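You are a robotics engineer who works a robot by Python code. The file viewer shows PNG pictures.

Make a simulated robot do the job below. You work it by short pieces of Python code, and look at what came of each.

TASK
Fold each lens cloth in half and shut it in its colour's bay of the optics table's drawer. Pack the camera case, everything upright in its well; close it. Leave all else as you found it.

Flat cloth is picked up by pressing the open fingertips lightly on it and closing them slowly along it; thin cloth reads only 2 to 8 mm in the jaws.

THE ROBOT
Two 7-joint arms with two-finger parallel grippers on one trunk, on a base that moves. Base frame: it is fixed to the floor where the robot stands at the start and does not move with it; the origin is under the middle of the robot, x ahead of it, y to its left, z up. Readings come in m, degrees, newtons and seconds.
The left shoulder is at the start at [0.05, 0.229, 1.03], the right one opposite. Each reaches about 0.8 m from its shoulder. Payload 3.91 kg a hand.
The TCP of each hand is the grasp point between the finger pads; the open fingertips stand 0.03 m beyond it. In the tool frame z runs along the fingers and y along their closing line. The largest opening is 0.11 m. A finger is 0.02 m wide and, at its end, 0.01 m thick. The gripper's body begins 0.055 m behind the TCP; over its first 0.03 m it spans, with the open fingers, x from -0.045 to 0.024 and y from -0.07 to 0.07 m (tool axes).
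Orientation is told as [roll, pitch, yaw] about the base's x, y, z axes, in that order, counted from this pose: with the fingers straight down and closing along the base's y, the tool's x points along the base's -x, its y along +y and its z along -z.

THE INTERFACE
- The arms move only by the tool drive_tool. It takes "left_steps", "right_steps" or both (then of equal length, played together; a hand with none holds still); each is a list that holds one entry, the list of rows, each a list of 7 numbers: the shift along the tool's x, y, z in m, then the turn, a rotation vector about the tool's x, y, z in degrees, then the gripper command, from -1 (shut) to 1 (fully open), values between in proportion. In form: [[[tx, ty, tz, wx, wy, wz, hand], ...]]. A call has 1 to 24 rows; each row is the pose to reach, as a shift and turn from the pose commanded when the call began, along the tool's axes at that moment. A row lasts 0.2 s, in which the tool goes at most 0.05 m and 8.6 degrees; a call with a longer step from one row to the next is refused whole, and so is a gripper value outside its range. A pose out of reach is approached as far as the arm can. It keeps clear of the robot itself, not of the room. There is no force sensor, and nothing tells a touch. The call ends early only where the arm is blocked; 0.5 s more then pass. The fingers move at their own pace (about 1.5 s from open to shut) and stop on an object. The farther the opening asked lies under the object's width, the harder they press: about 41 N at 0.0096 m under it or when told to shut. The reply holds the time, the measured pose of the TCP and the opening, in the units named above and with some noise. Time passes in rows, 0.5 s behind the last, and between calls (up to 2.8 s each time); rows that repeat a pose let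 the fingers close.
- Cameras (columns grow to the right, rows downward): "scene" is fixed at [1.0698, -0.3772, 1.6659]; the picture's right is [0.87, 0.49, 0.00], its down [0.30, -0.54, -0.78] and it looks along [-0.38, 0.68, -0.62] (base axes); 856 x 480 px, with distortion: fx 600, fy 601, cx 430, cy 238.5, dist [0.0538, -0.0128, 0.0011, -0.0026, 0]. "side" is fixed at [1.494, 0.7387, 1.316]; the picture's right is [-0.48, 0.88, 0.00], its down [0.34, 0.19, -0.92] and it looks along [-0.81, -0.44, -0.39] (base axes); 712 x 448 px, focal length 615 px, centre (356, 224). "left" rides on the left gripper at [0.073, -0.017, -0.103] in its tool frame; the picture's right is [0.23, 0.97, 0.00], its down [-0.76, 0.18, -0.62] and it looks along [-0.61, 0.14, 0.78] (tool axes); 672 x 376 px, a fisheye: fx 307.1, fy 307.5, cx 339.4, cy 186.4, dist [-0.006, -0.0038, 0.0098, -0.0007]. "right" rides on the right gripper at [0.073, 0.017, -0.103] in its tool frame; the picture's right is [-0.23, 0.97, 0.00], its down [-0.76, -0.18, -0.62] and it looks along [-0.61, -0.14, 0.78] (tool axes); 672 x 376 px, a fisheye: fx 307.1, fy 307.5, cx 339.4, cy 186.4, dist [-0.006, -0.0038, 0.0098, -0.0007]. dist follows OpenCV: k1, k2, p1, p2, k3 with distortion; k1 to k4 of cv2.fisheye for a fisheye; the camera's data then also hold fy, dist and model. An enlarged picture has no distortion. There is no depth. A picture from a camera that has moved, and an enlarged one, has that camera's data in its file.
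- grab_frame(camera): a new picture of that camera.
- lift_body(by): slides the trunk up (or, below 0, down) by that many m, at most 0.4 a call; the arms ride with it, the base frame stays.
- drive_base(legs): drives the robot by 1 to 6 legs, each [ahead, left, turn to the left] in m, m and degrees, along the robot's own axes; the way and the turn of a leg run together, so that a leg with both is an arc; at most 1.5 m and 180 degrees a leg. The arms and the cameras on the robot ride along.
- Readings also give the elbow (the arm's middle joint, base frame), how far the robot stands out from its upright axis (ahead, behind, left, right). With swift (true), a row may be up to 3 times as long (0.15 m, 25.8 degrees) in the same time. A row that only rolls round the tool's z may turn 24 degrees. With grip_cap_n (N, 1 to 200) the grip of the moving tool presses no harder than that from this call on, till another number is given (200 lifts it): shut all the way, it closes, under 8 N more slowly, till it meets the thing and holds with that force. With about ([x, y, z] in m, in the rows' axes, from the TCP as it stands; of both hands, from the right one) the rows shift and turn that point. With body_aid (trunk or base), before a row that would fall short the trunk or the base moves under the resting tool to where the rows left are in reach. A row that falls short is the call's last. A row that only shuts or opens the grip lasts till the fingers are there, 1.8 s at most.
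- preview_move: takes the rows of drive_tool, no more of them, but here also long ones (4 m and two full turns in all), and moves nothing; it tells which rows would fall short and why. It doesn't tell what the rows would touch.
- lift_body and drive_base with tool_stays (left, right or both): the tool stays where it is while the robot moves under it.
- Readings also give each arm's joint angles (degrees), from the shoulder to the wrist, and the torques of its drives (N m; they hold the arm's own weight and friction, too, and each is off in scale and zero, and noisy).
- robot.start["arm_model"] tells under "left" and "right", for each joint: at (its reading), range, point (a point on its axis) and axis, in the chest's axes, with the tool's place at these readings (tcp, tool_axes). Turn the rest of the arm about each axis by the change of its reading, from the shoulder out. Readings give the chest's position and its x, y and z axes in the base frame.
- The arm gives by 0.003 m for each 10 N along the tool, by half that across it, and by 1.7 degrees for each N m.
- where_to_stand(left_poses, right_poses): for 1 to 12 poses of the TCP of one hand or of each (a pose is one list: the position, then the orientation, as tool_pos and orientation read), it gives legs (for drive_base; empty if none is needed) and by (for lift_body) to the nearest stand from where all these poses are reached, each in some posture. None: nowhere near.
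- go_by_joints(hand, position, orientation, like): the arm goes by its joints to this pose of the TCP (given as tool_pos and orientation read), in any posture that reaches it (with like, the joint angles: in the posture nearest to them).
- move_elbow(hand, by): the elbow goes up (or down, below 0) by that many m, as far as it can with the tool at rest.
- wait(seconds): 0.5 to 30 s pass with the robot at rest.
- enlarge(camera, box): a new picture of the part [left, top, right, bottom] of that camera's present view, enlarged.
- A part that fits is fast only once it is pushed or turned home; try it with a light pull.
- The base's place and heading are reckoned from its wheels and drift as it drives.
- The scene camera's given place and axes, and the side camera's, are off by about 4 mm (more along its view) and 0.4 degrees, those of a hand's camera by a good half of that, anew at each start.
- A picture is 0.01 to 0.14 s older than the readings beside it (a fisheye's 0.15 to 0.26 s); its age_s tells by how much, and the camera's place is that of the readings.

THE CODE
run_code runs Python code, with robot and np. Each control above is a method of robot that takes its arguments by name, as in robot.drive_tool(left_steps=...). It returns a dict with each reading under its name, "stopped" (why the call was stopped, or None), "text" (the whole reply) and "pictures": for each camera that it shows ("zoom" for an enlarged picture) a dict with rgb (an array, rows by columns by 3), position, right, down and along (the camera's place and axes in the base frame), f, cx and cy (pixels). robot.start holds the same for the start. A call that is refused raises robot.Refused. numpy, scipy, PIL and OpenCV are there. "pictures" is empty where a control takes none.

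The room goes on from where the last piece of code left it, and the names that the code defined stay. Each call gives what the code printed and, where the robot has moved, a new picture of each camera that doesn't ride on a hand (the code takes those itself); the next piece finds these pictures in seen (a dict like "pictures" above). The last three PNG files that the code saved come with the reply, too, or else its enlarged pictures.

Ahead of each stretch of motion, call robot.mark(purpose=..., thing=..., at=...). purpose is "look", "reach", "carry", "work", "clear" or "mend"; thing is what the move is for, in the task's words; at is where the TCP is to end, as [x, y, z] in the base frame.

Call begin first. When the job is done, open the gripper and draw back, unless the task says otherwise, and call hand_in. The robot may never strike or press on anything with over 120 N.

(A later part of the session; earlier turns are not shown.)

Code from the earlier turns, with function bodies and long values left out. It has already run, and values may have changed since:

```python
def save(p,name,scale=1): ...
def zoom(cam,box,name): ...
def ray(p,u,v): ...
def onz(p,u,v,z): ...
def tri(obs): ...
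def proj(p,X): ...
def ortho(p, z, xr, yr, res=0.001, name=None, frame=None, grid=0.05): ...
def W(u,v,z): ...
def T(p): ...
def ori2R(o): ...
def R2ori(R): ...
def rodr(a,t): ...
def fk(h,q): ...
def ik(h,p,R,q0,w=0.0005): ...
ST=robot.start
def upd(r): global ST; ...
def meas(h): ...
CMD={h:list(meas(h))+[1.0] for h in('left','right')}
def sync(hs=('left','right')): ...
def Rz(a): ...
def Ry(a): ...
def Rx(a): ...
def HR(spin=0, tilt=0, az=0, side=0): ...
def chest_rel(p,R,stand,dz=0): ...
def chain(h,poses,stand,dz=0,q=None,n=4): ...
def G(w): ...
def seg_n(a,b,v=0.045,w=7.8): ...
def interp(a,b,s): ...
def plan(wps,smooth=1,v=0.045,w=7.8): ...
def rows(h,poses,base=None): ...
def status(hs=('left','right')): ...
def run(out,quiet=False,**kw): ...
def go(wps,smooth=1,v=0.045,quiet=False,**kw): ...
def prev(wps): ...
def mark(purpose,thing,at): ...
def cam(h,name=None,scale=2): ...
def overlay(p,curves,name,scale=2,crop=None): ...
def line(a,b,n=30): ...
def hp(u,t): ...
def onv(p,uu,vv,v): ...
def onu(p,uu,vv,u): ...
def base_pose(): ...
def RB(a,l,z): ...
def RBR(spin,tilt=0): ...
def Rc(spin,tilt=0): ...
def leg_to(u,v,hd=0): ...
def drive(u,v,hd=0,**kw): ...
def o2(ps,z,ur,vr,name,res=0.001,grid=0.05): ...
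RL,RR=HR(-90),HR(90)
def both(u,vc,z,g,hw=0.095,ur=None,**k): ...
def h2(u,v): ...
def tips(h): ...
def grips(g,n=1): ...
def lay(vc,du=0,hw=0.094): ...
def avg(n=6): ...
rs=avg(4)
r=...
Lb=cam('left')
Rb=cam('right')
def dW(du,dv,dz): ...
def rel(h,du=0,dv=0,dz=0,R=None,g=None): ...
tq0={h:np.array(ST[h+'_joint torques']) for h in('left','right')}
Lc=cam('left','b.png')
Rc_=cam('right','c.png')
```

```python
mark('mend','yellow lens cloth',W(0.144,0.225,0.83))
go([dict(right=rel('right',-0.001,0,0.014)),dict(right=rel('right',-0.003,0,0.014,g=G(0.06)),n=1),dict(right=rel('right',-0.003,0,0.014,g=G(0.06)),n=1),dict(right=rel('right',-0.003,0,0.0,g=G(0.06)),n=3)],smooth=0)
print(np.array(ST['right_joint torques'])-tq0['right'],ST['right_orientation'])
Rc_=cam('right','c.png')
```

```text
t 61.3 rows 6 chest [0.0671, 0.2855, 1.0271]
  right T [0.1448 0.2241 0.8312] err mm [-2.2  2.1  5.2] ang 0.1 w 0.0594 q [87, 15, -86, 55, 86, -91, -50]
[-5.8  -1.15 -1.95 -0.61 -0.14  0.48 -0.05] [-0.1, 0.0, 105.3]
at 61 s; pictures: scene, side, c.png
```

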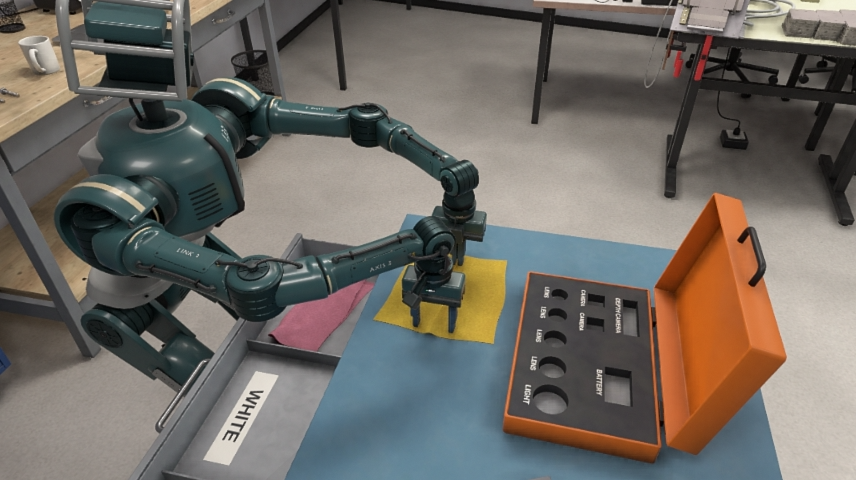

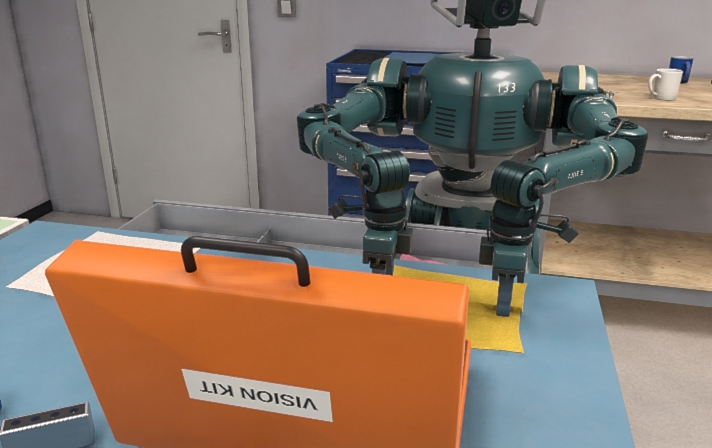

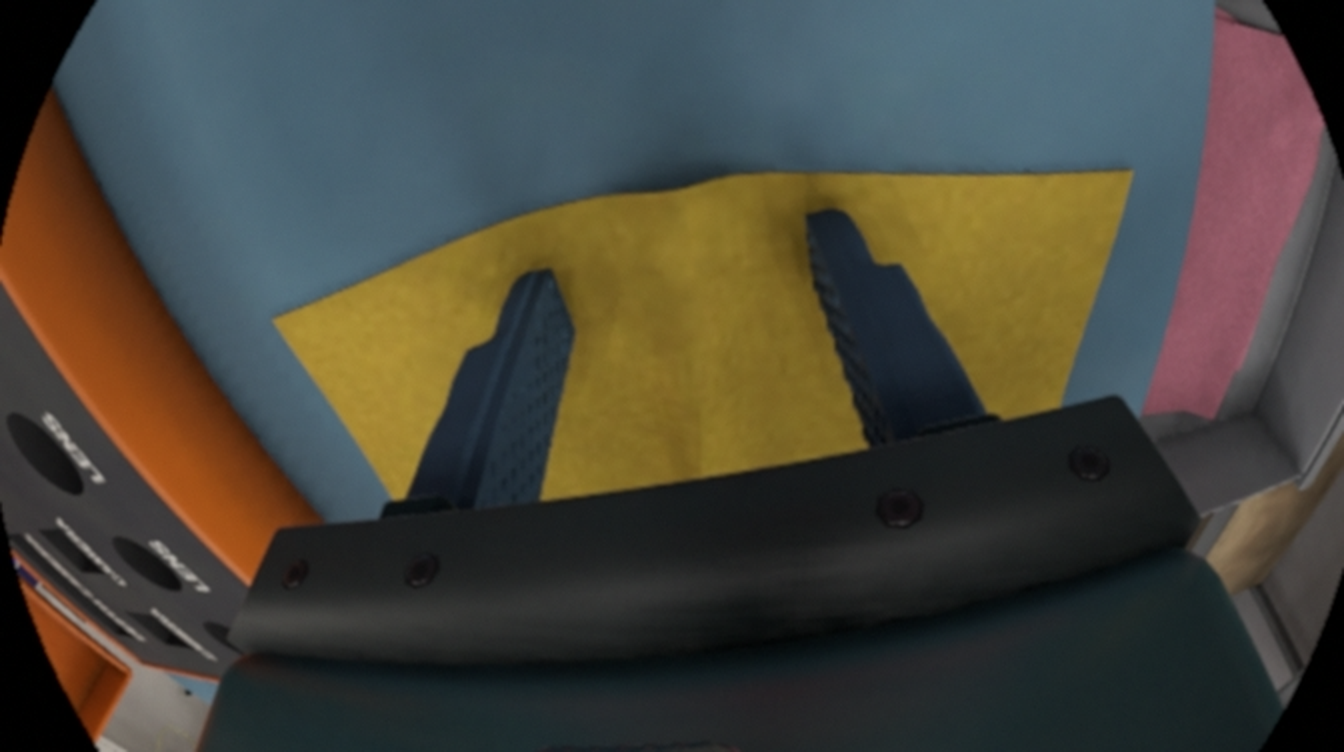

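```python
go([dict(right=(None,None,-1),n=6)],smooth=0,grip_cap_n=25)
Rc_=cam('right','c.png')
o2([Lc,Rc_],0.8015,(-0.05,0.35),(0.12,0.55),'a.png',res=0.0007)
```

```text
t 64.7 rows 6 chest [0.067, 0.2855, 1.0269]
  right T [0.1457 0.2248 0.8323] err mm [-1.3  2.8  6.3] ang 0.4 w 0.0121 q [87, 15, -86, 55, 86, -91, -50]
at 65 s; pictures: scene, side, c.png, a.png
```

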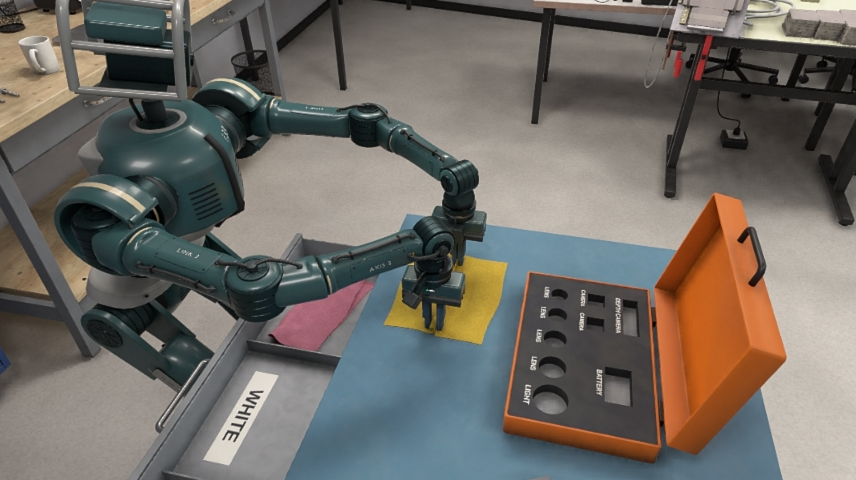

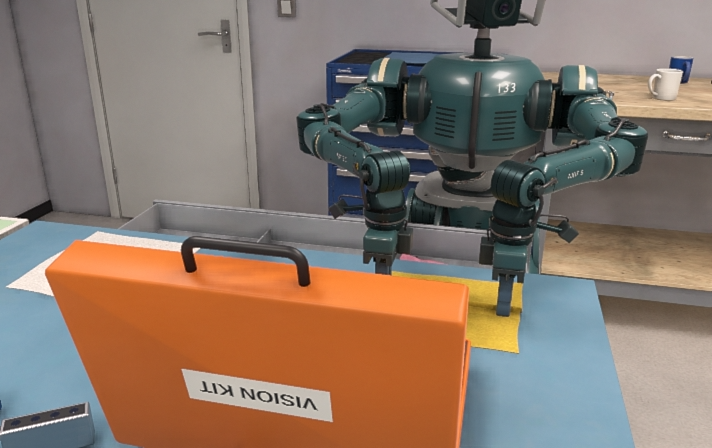

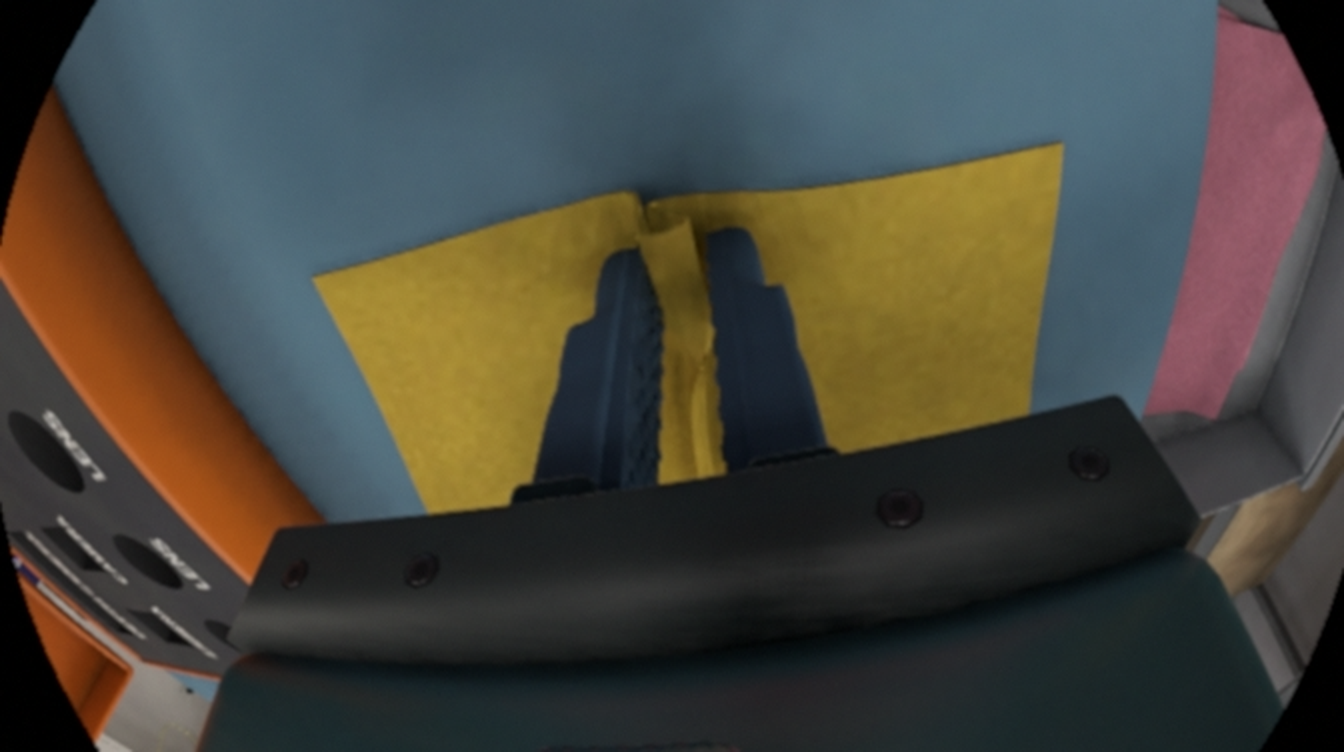

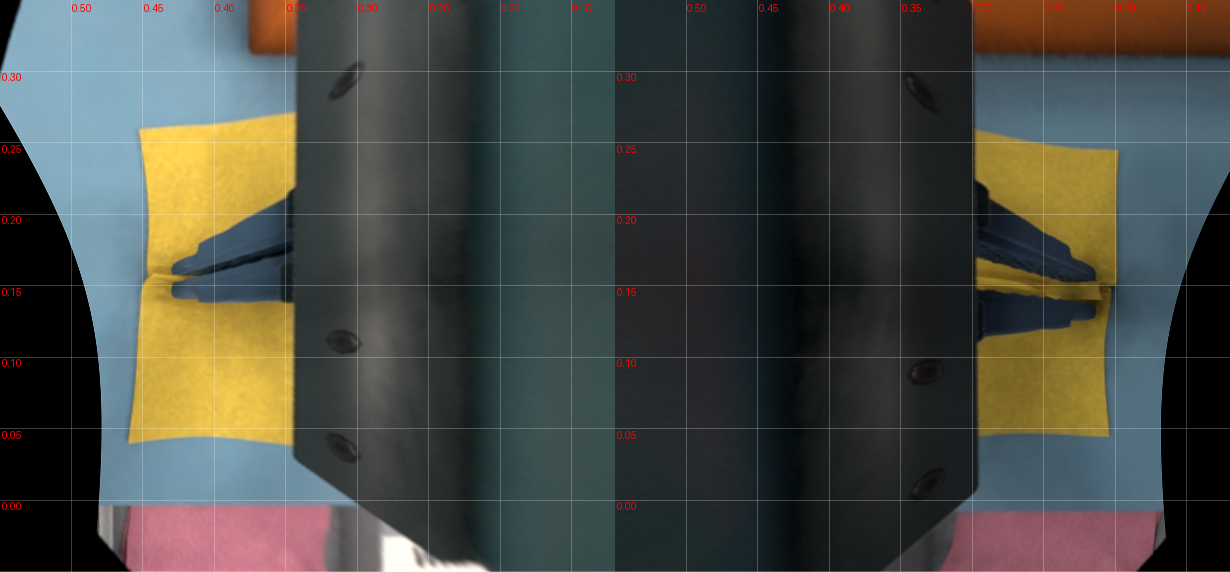

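```python
mark('work','yellow lens cloth',W(0.12,0.421,0.965))
go([dict(left=rel('left',0,0,0.03),right=rel('right',0,0,0.03),v=0.015),dict(left=rel('left',-0.002,0,0.09),right=rel('right',0.002,0,0.088),v=0.03),dict(left=rel('left',-0.03,0,0.143),right=rel('right',-0.025,0,0.141),v=0.03)])
Ld=cam('left','a.png');Rd=cam('right','b.png')
z1=zoom('side',[350,170,570,340],'c.png')
```

```text
t 66.6 rows 7 chest [0.0691, 0.2873, 1.029]
  left T [0.1215 0.4224 0.9679] err mm [-0.5  0.4  0.4] ang 0.1 w 0.0025 q [100, 13, -81, 57, 92, -104, -46]
  right T [0.1184 0.2223 0.9679] err mm [-3.6  0.3  0.9] ang 0.1 w 0.0114 q [99, 17, -80, 60, 92, -105, -45]
at 68 s; pictures: scene, side, a.png, b.png, c.png
```

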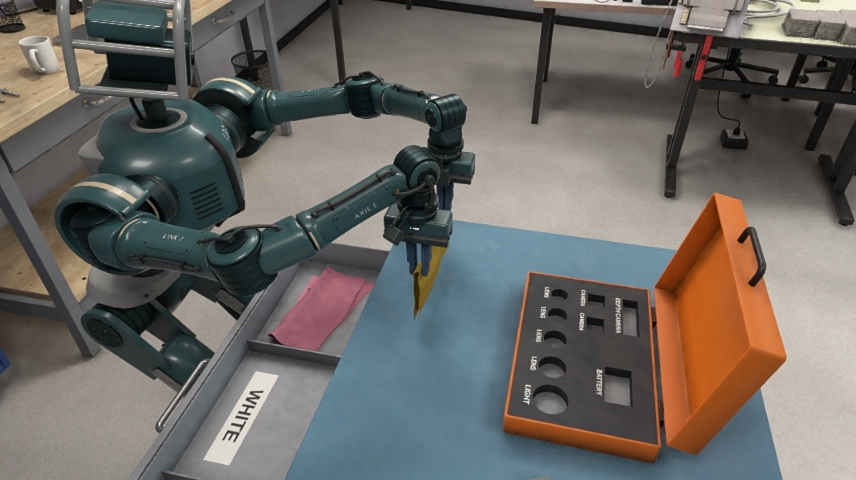

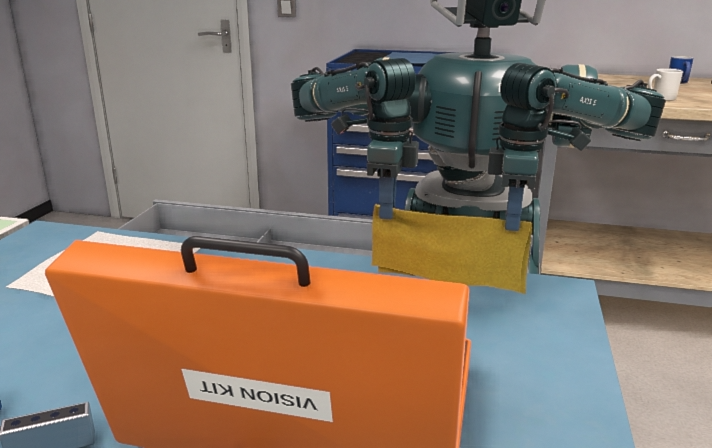

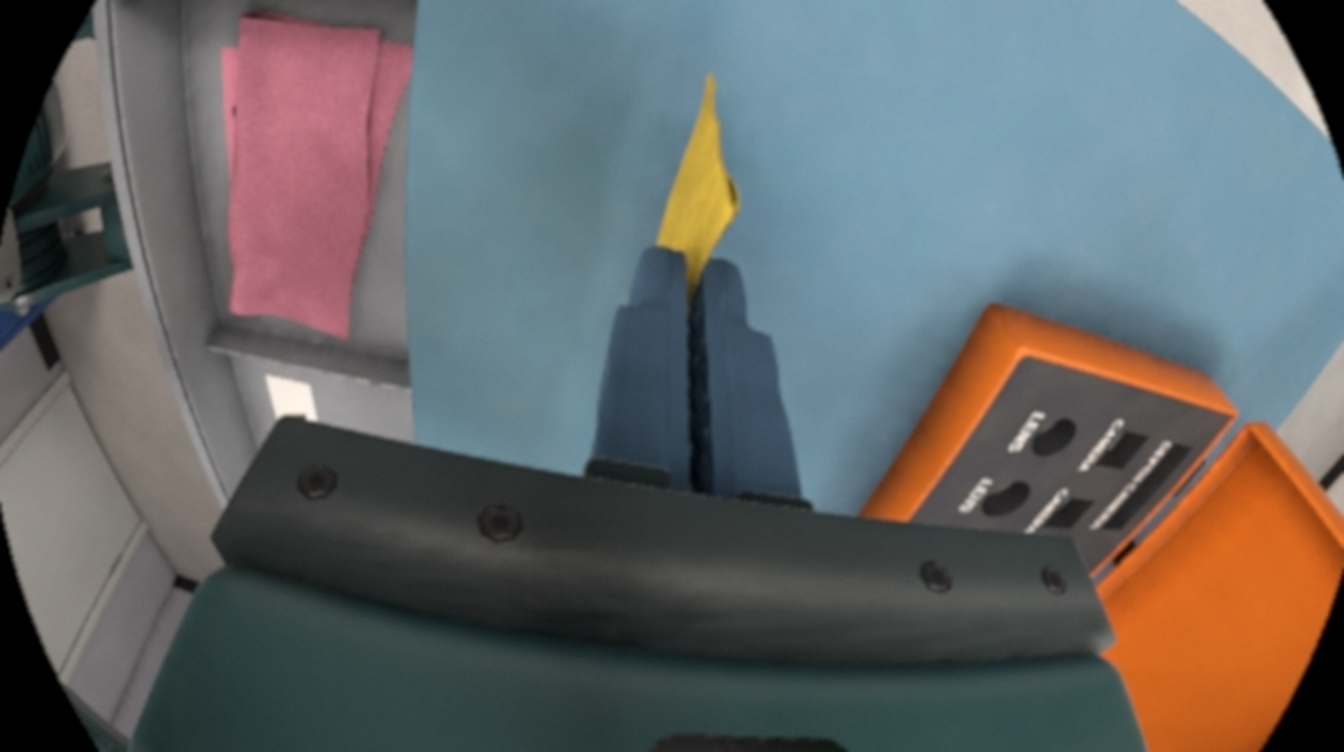

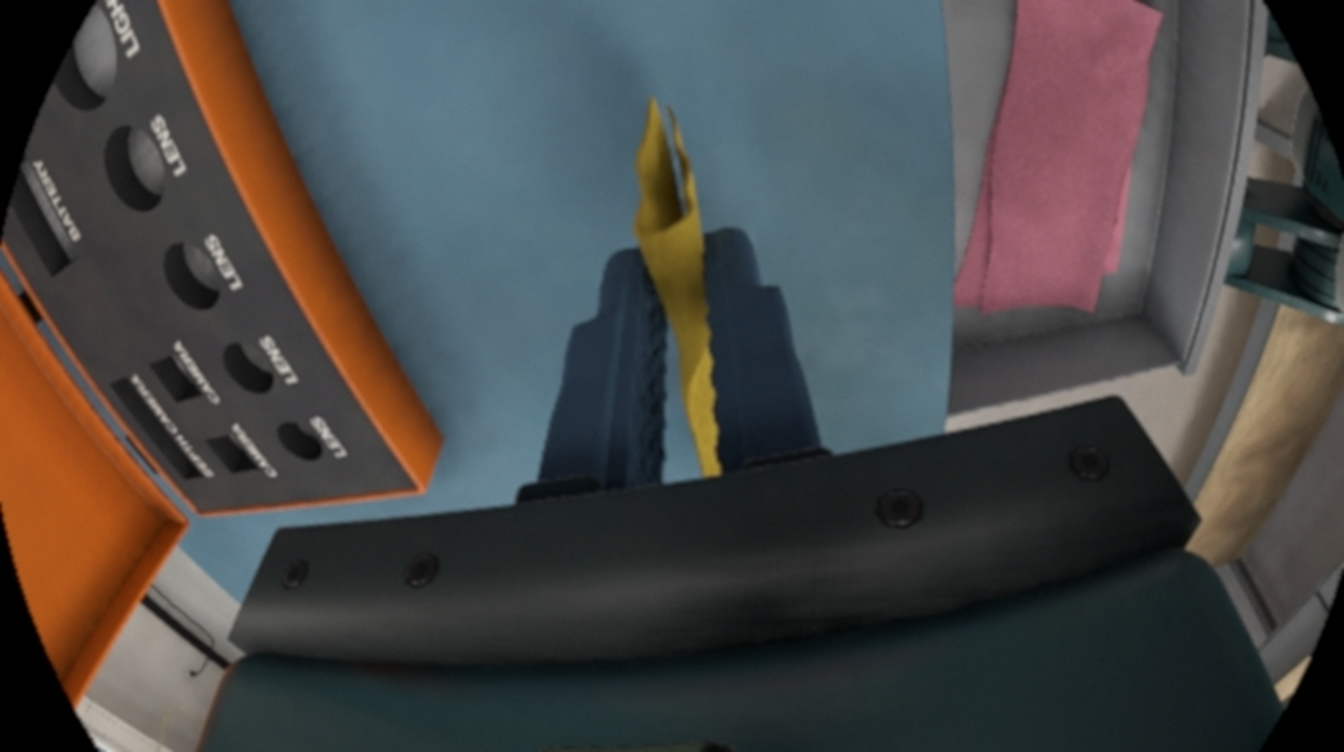

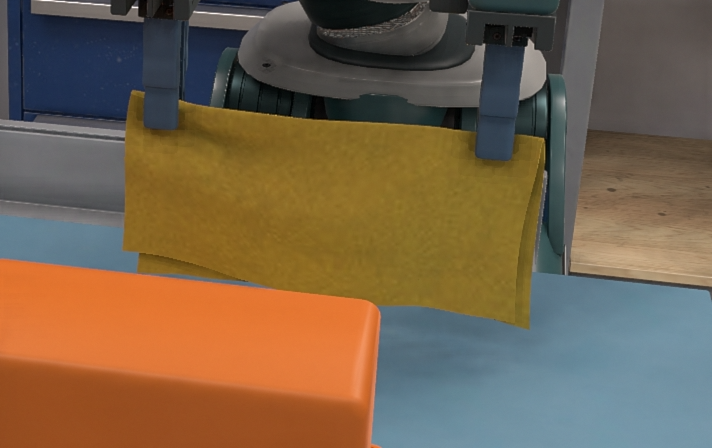

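```python
mark('carry','yellow lens cloth',W(-0.188,-0.186,0.737))
go([dict(left=rel('left',-0.15,0.004,-0.02),right=rel('right',-0.148,0.008,-0.02),v=0.035)])
drive(-0.462,-0.287)
status()
Le=cam('left','a.png');Re=cam('right','b.png')
o2([Le,Re],0.699,(-0.3,0.1),(-0.5,-0.05),'c.png',res=0.0007)
```

```text
t 70.0 rows 5 chest [0.0696, 0.2856, 1.0306]
  left T [-0.0286  0.4277  0.9472] err mm [-0.6  1.7 -0.3] ang 0.1 w 0.0025 q [100, 31, -83, 103, 102, -100, -16]
  right T [-0.0268  0.2305  0.9475] err mm [-0.8  0.5  0.5] ang 0.2 w 0.0113 q [100, 32, -82, 104, 101, -101, -17]
drive None t 76.0 base T [-0.4689 -0.2919  0.    ] hd -0.3 chest [0.2188, -0.3181, 1.0304]
  left T [-0.0421 -0.1969  0.9471] err mm [0. 0. 0.] ang 0.0 w 0.0025 q [100, 31, -83, 103, 102, -100, -16]
  right T [-0.042  -0.3925  0.9474] err mm [0. 0. 0.] ang 0.0 w 0.0113 q [100, 32, -82, 104, 101, -101, -17]
at 77 s; pictures: scene, side, a.png, b.png, c.png
```

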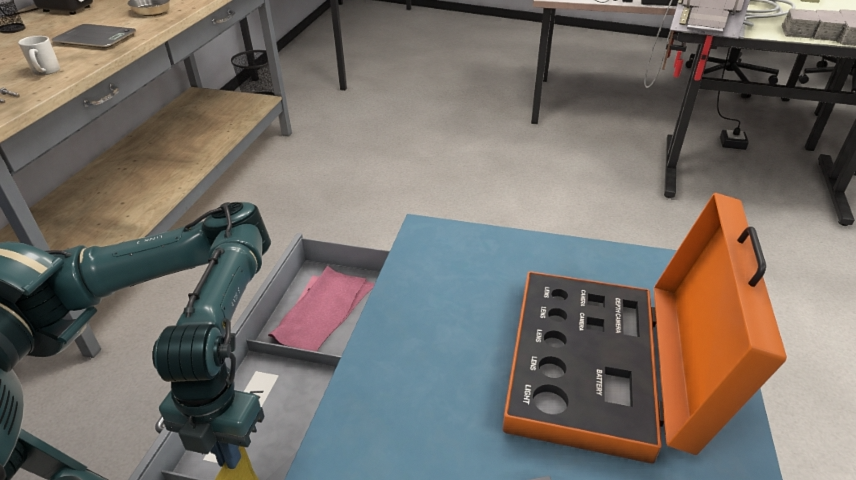

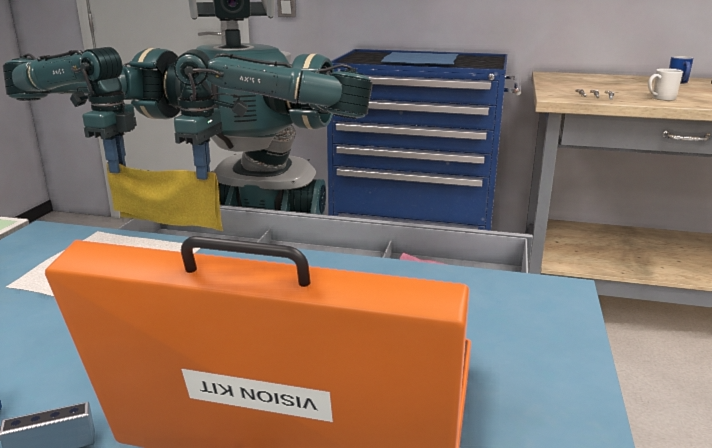

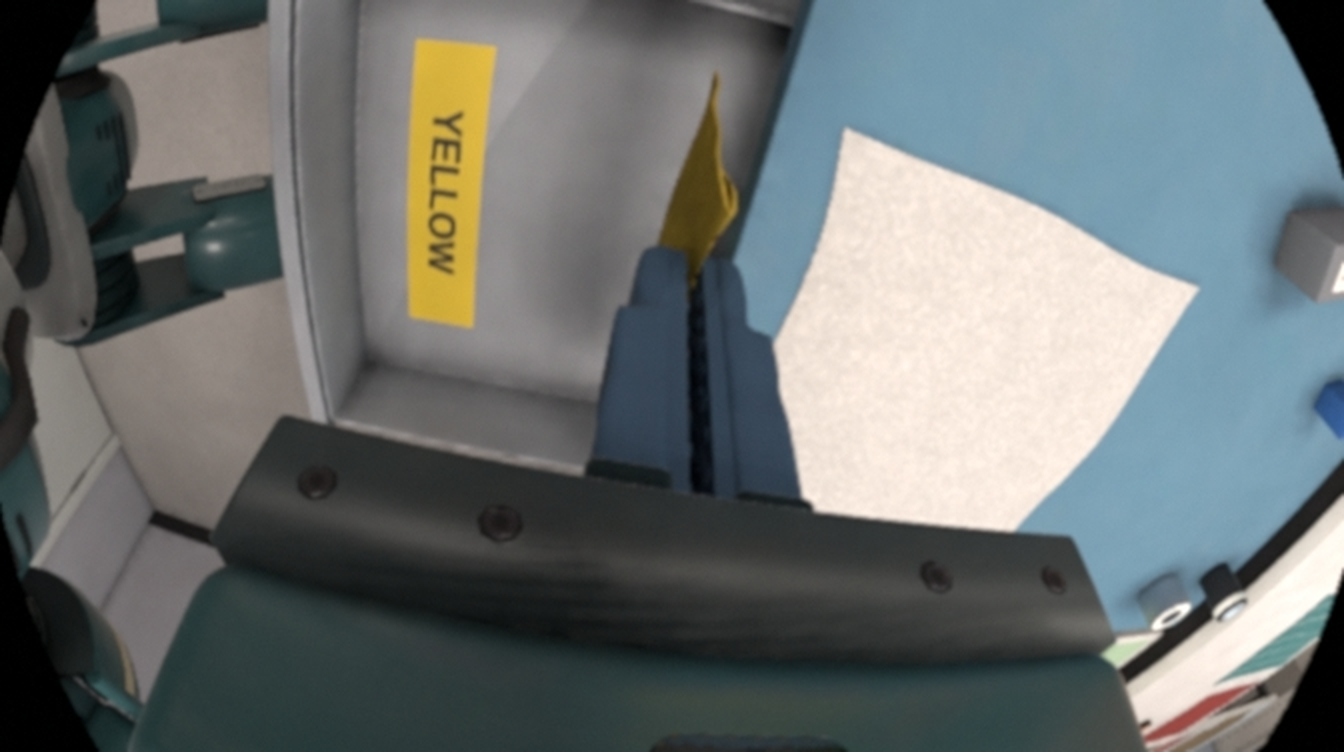

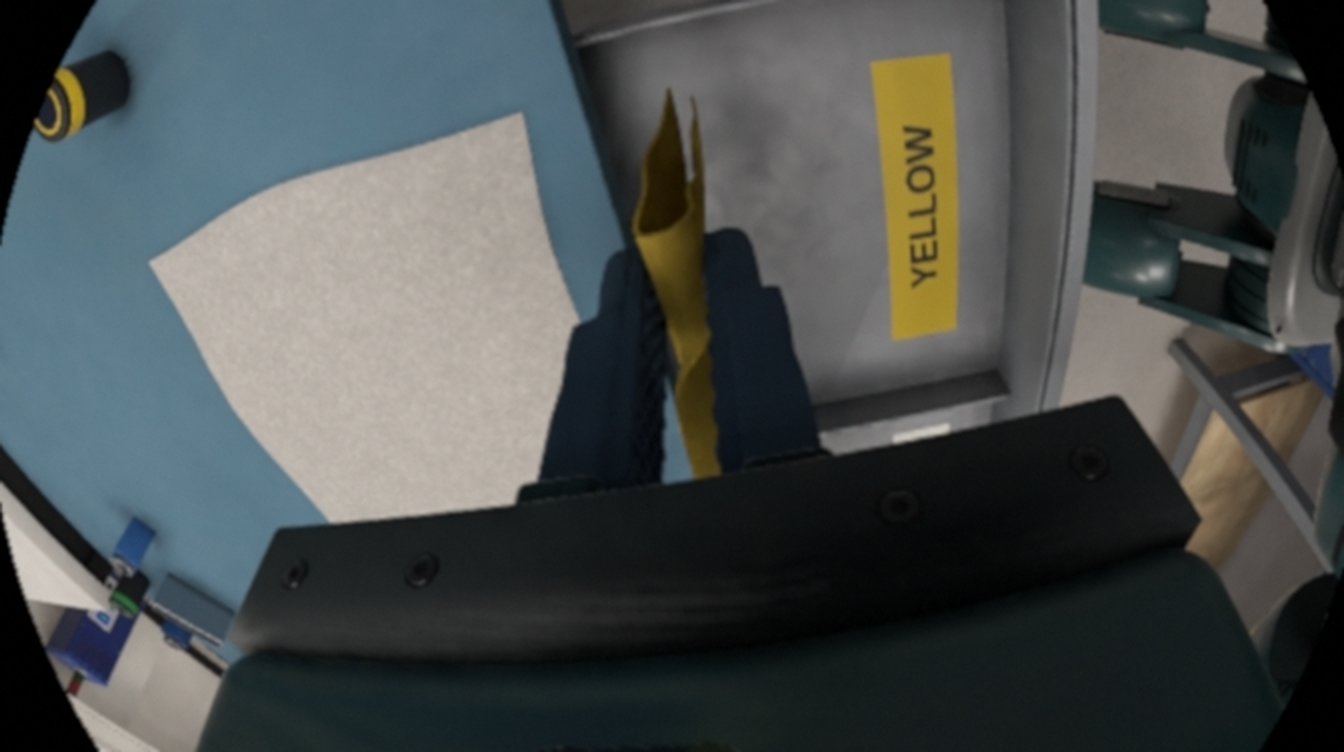

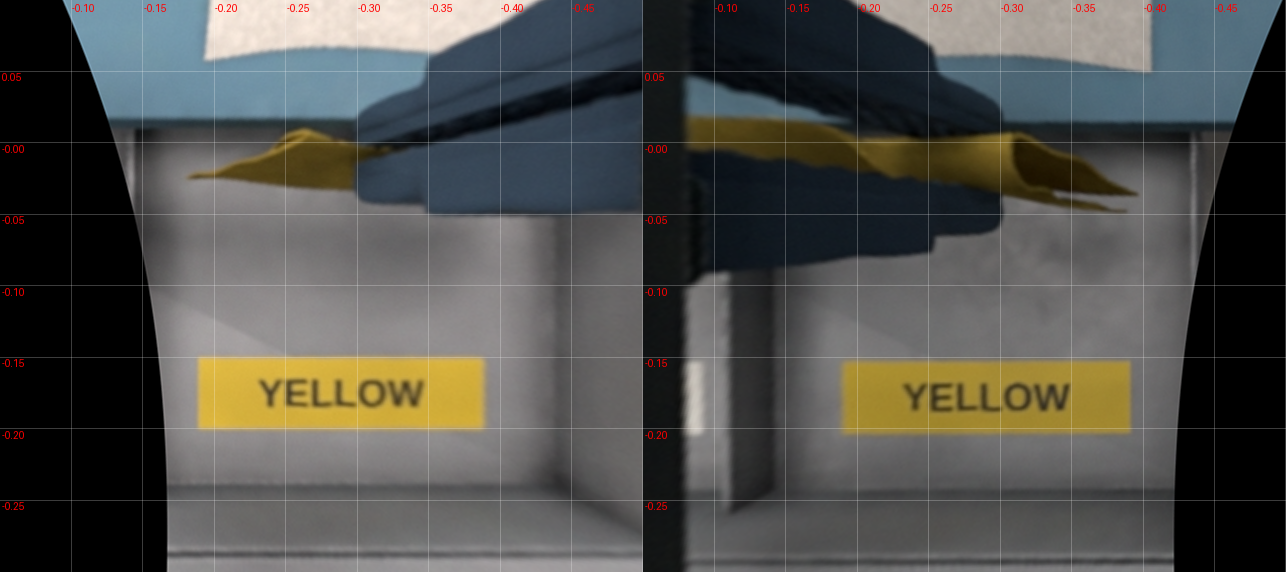

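```python
ZF=0.699
def lay(vc,du=0,hw=0.094):
    P=[(-0.034,0.135),(-0.06,0.102),(-0.095,0.078),(-0.13,0.054),(-0.16,0.029),(-0.184,0.008)]
    return [both(u+du,vc,ZF+0.03+h,-1,hw=hw,v=(0.04 if i==0 else 0.025)) for i,(u,h) in enumerate(P)]
wps=lay(-0.290,hw=0.0975)
r=prev(wps)
if 'every row is in reach' in r['text']:
    go(wps)
    Lf=cam('left','a.png');Rf=cam('right','b.png')
```

```text
every row is in reach
t 79.6 rows 13 chest [0.2184, -0.3183, 1.0284]
  left T [-0.1872 -0.1937  0.7377] err mm [-3.2 -1.2  0.7] ang 0.3 w 0.0025 q [78, 36, -101, 132, 70, -83, 9]
  right T [-0.1858 -0.3865  0.7376] err mm [-1.8  1.   0.6] ang 0.0 w 0.0113 q [77, 36, -100, 132, 70, -84, 8]
at 80 s; pictures: scene, side, a.png, b.png
```

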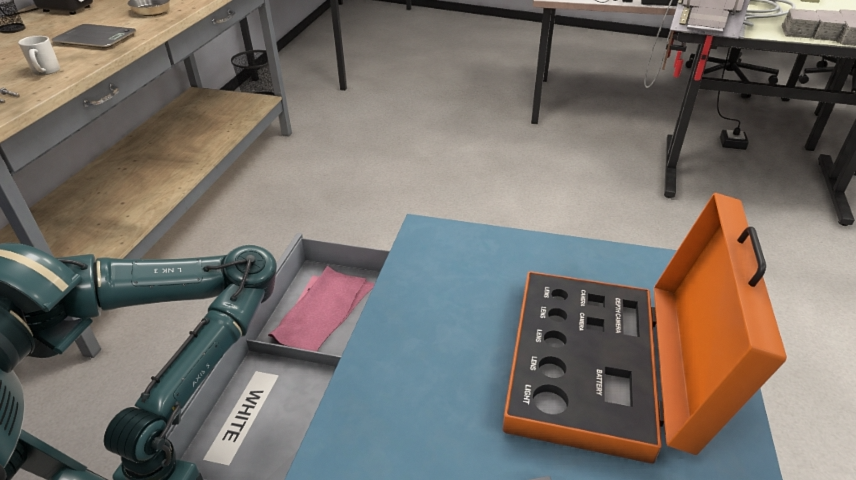

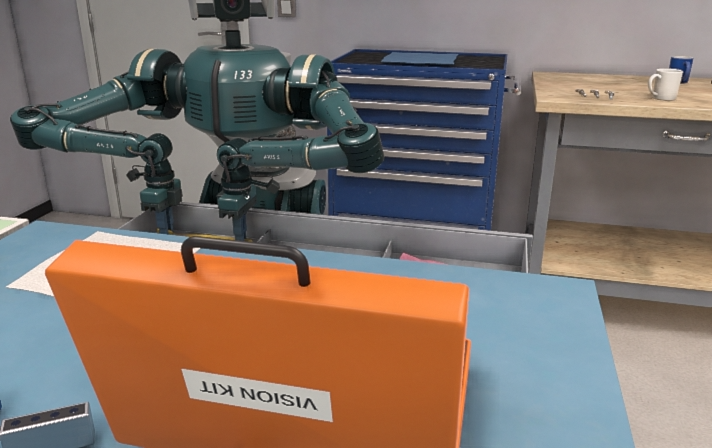

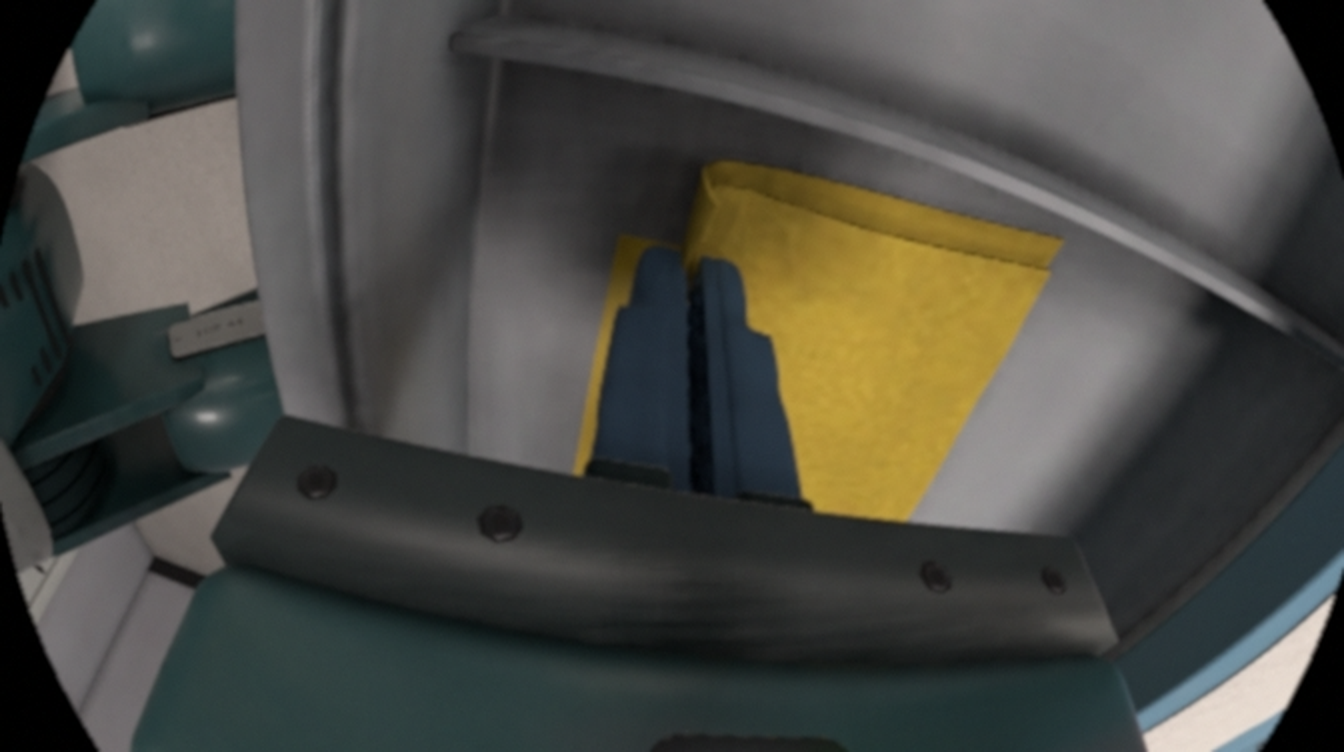

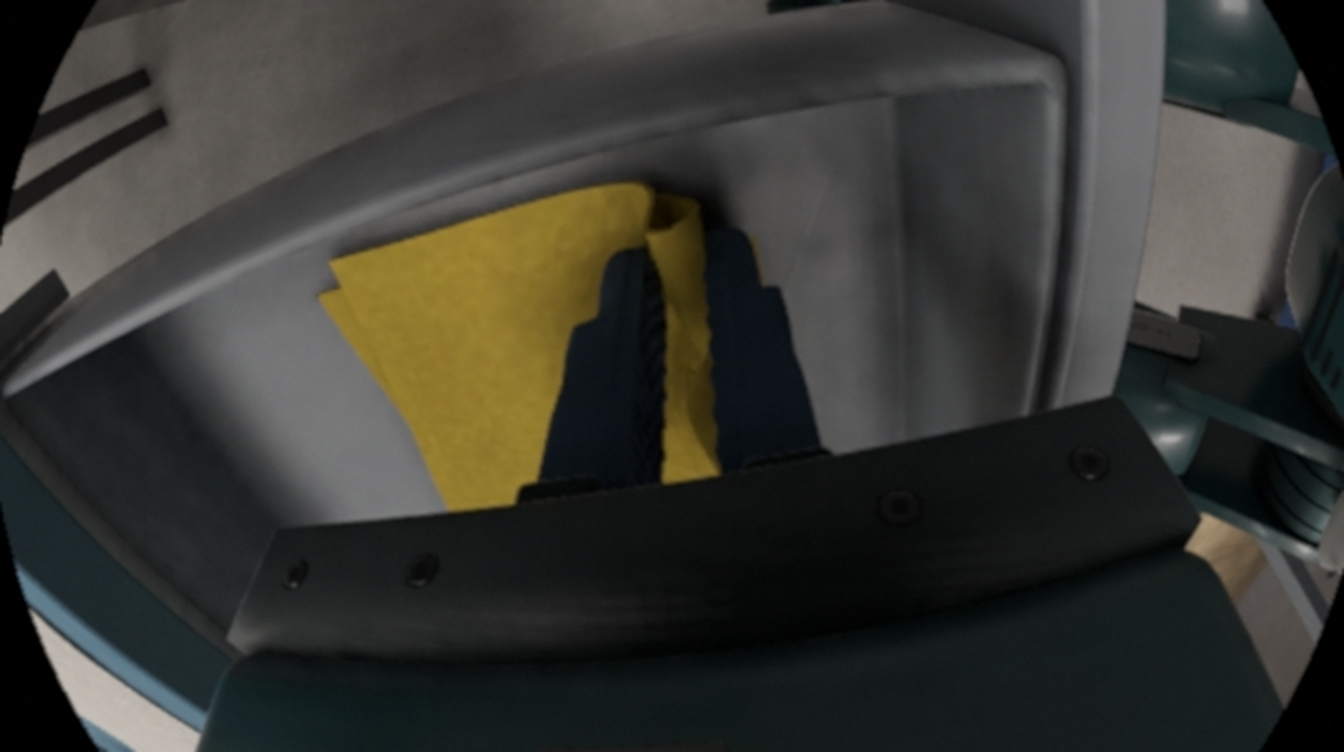

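```python
for n,p,uv in [('nl',Le,(846,127)),('fl',Le,(1199,289)),('nr',Re,(523,112)),('fr',Re,(149,263))]:
    print(n,T(onz(p,*h2(*uv),0.8015)))
mark('clear','yellow lens cloth',W(-0.10,-0.196,0.87))
go([both(-0.191,-0.29,ZF+0.041,G(0.027),hw=0.0975,n=3),both(-0.191,-0.29,ZF+0.058,G(0.027),hw=0.0975),both(-0.17,-0.292,ZF+0.10,G(0.04),hw=0.0975),both(-0.10,-0.295,0.87,G(0.055),hw=0.0975)])
Lf=cam('left','a.png');Rf=cam('right','b.png')
o2([Lf,Rf],0.702,(-0.26,0.0),(-0.46,-0.12),'c.png',res=0.0005)
```

```text
nl [ 0.0245 -0.172   0.8015]
fl [ 0.2825 -0.181   0.8015]
nr [ 0.0174 -0.423   0.8015]
fr [ 0.2745 -0.4288  0.8015]
t 81.9 rows 9 chest [0.2183, -0.3183, 1.0279]
  left T [-0.1    -0.1976  0.8726] err mm [-0.  -0.1  2.6] ang 0.4 w 0.055 q [92, 35, -86, 119, 95, -94, -5]
  right T [-0.1034 -0.3909  0.8684] err mm [-3.4  1.6 -1.6] ang 0.1 w 0.0546 q [92, 36, -86, 120, 94, -94, -6]
at 82 s; pictures: scene, side, a.png, b.png, c.png
```

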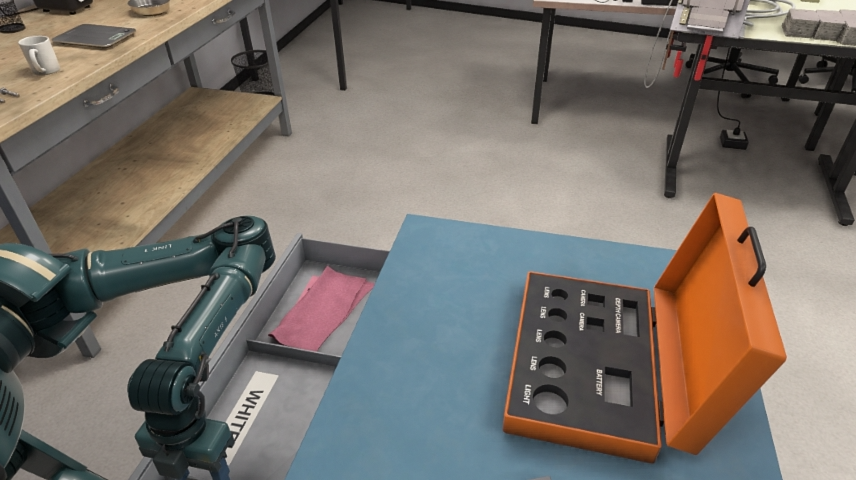

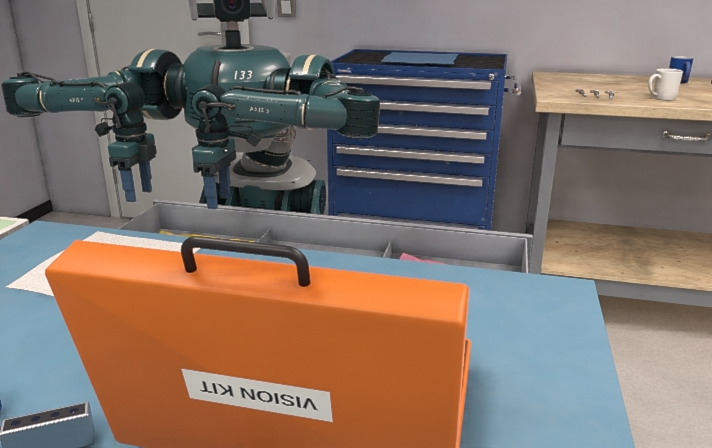

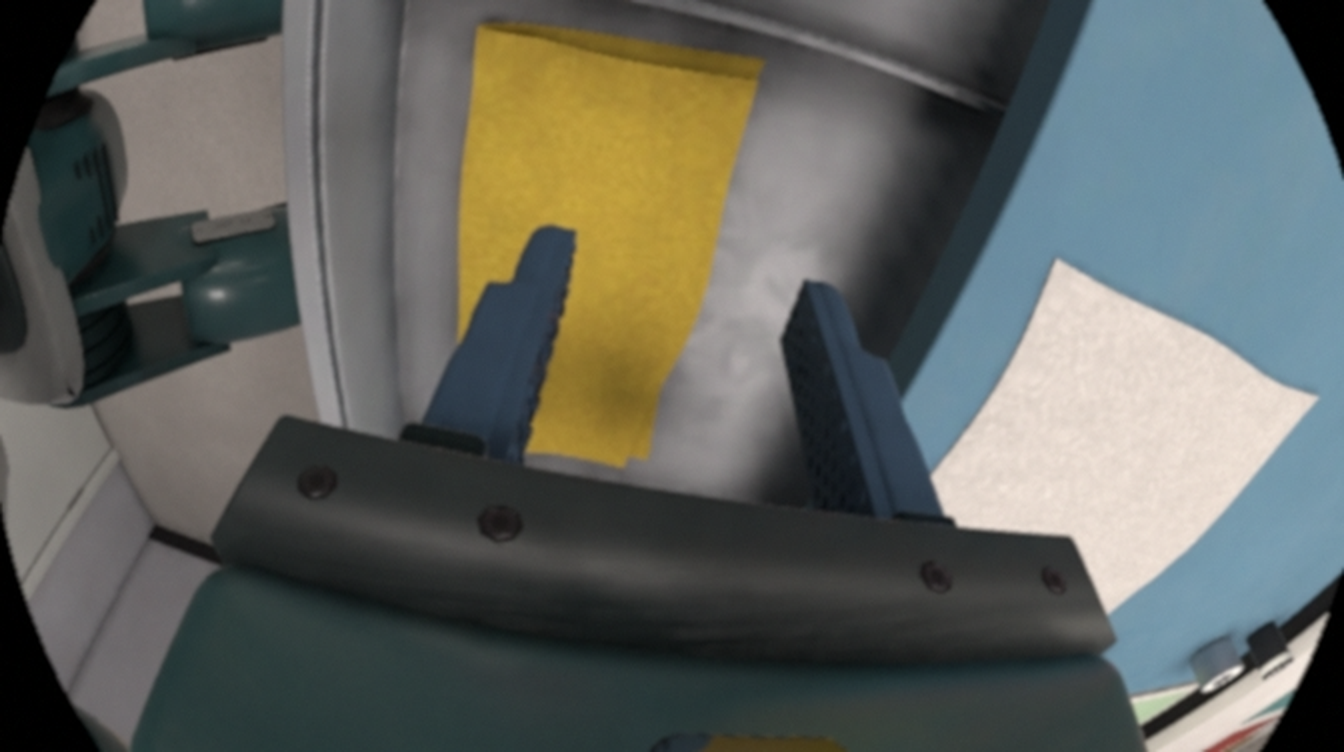

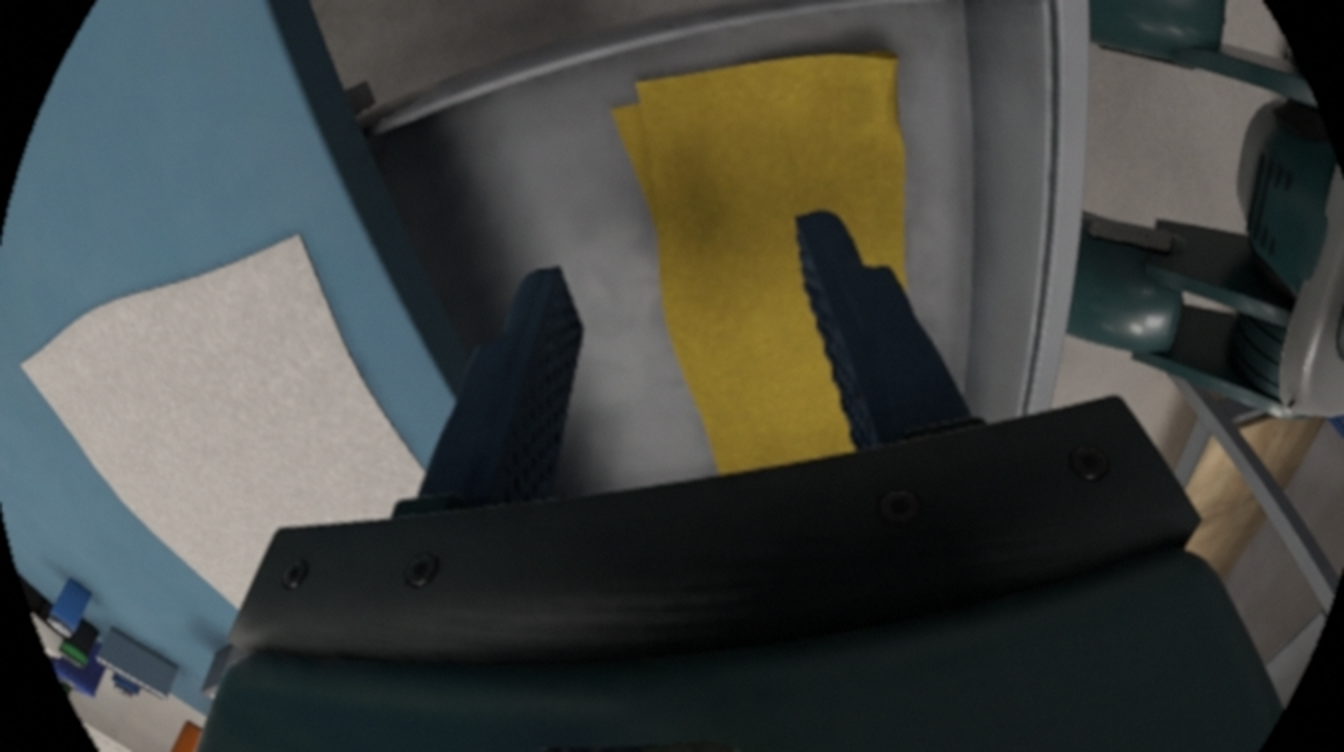

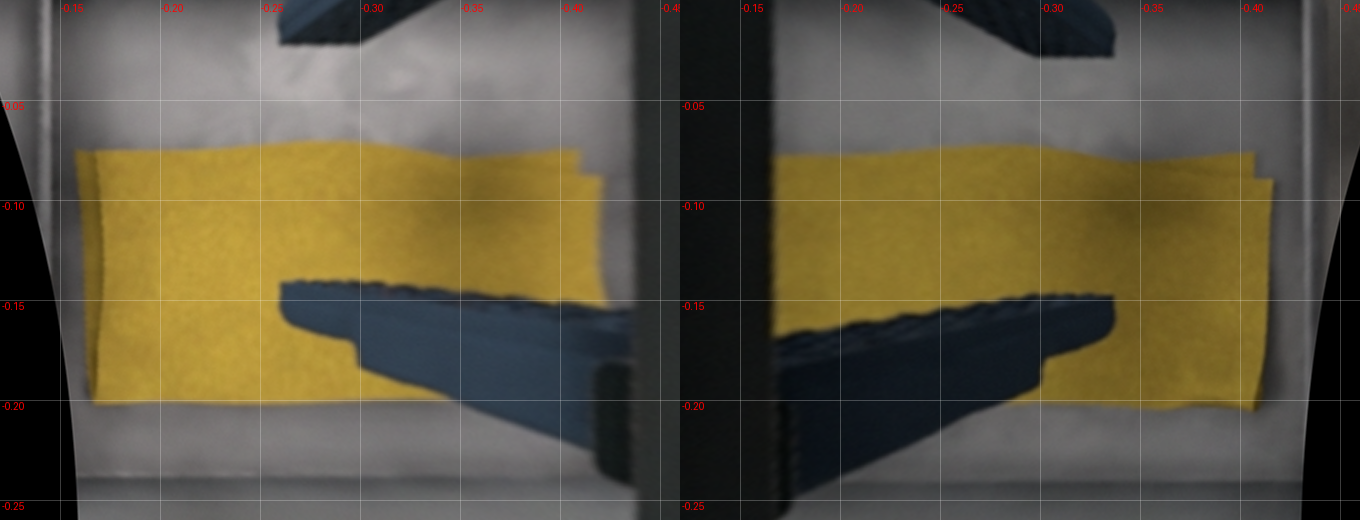

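```python
sync()
wps=[both(0.0,-0.30,0.875,G(0.055),hw=0.098),both(0.152,-0.304,0.846,G(0.055),hw=0.098,ur=0.147)]
r=prev(wps+[both(0.152,-0.304,0.824,G(0.055),hw=0.098,ur=0.147),both(0.15,-0.304,0.91,G(0.055),hw=0.098,ur=0.147)])
if 'every row is in reach' in r['text']:
    mark('reach','white lens cloth',W(0.152,-0.206,0.83))
    go(wps)
    Lg=cam('left','b.png');Rg=cam('right','c.png')
    o2([Lg,Rg],0.8015,(-0.05,0.35),(-0.52,-0.09),'a.png',res=0.0007)
```

```text
every row is in reach
t 83.8 rows 7 chest [0.2177, -0.3177, 1.0312]
  left T [ 0.1503 -0.2054  0.8471] err mm [-1.7  0.6  1.1] ang 0.2 w 0.055 q [90, 6, -88, 42, 88, -91, -55]
  right T [ 0.1485 -0.4035  0.8496] err mm [ 1.5 -1.5  3.6] ang 0.2 w 0.0546 q [90, 11, -87, 46, 88, -92, -55]
at 84 s; pictures: scene, side, b.png, c.png, a.png
```

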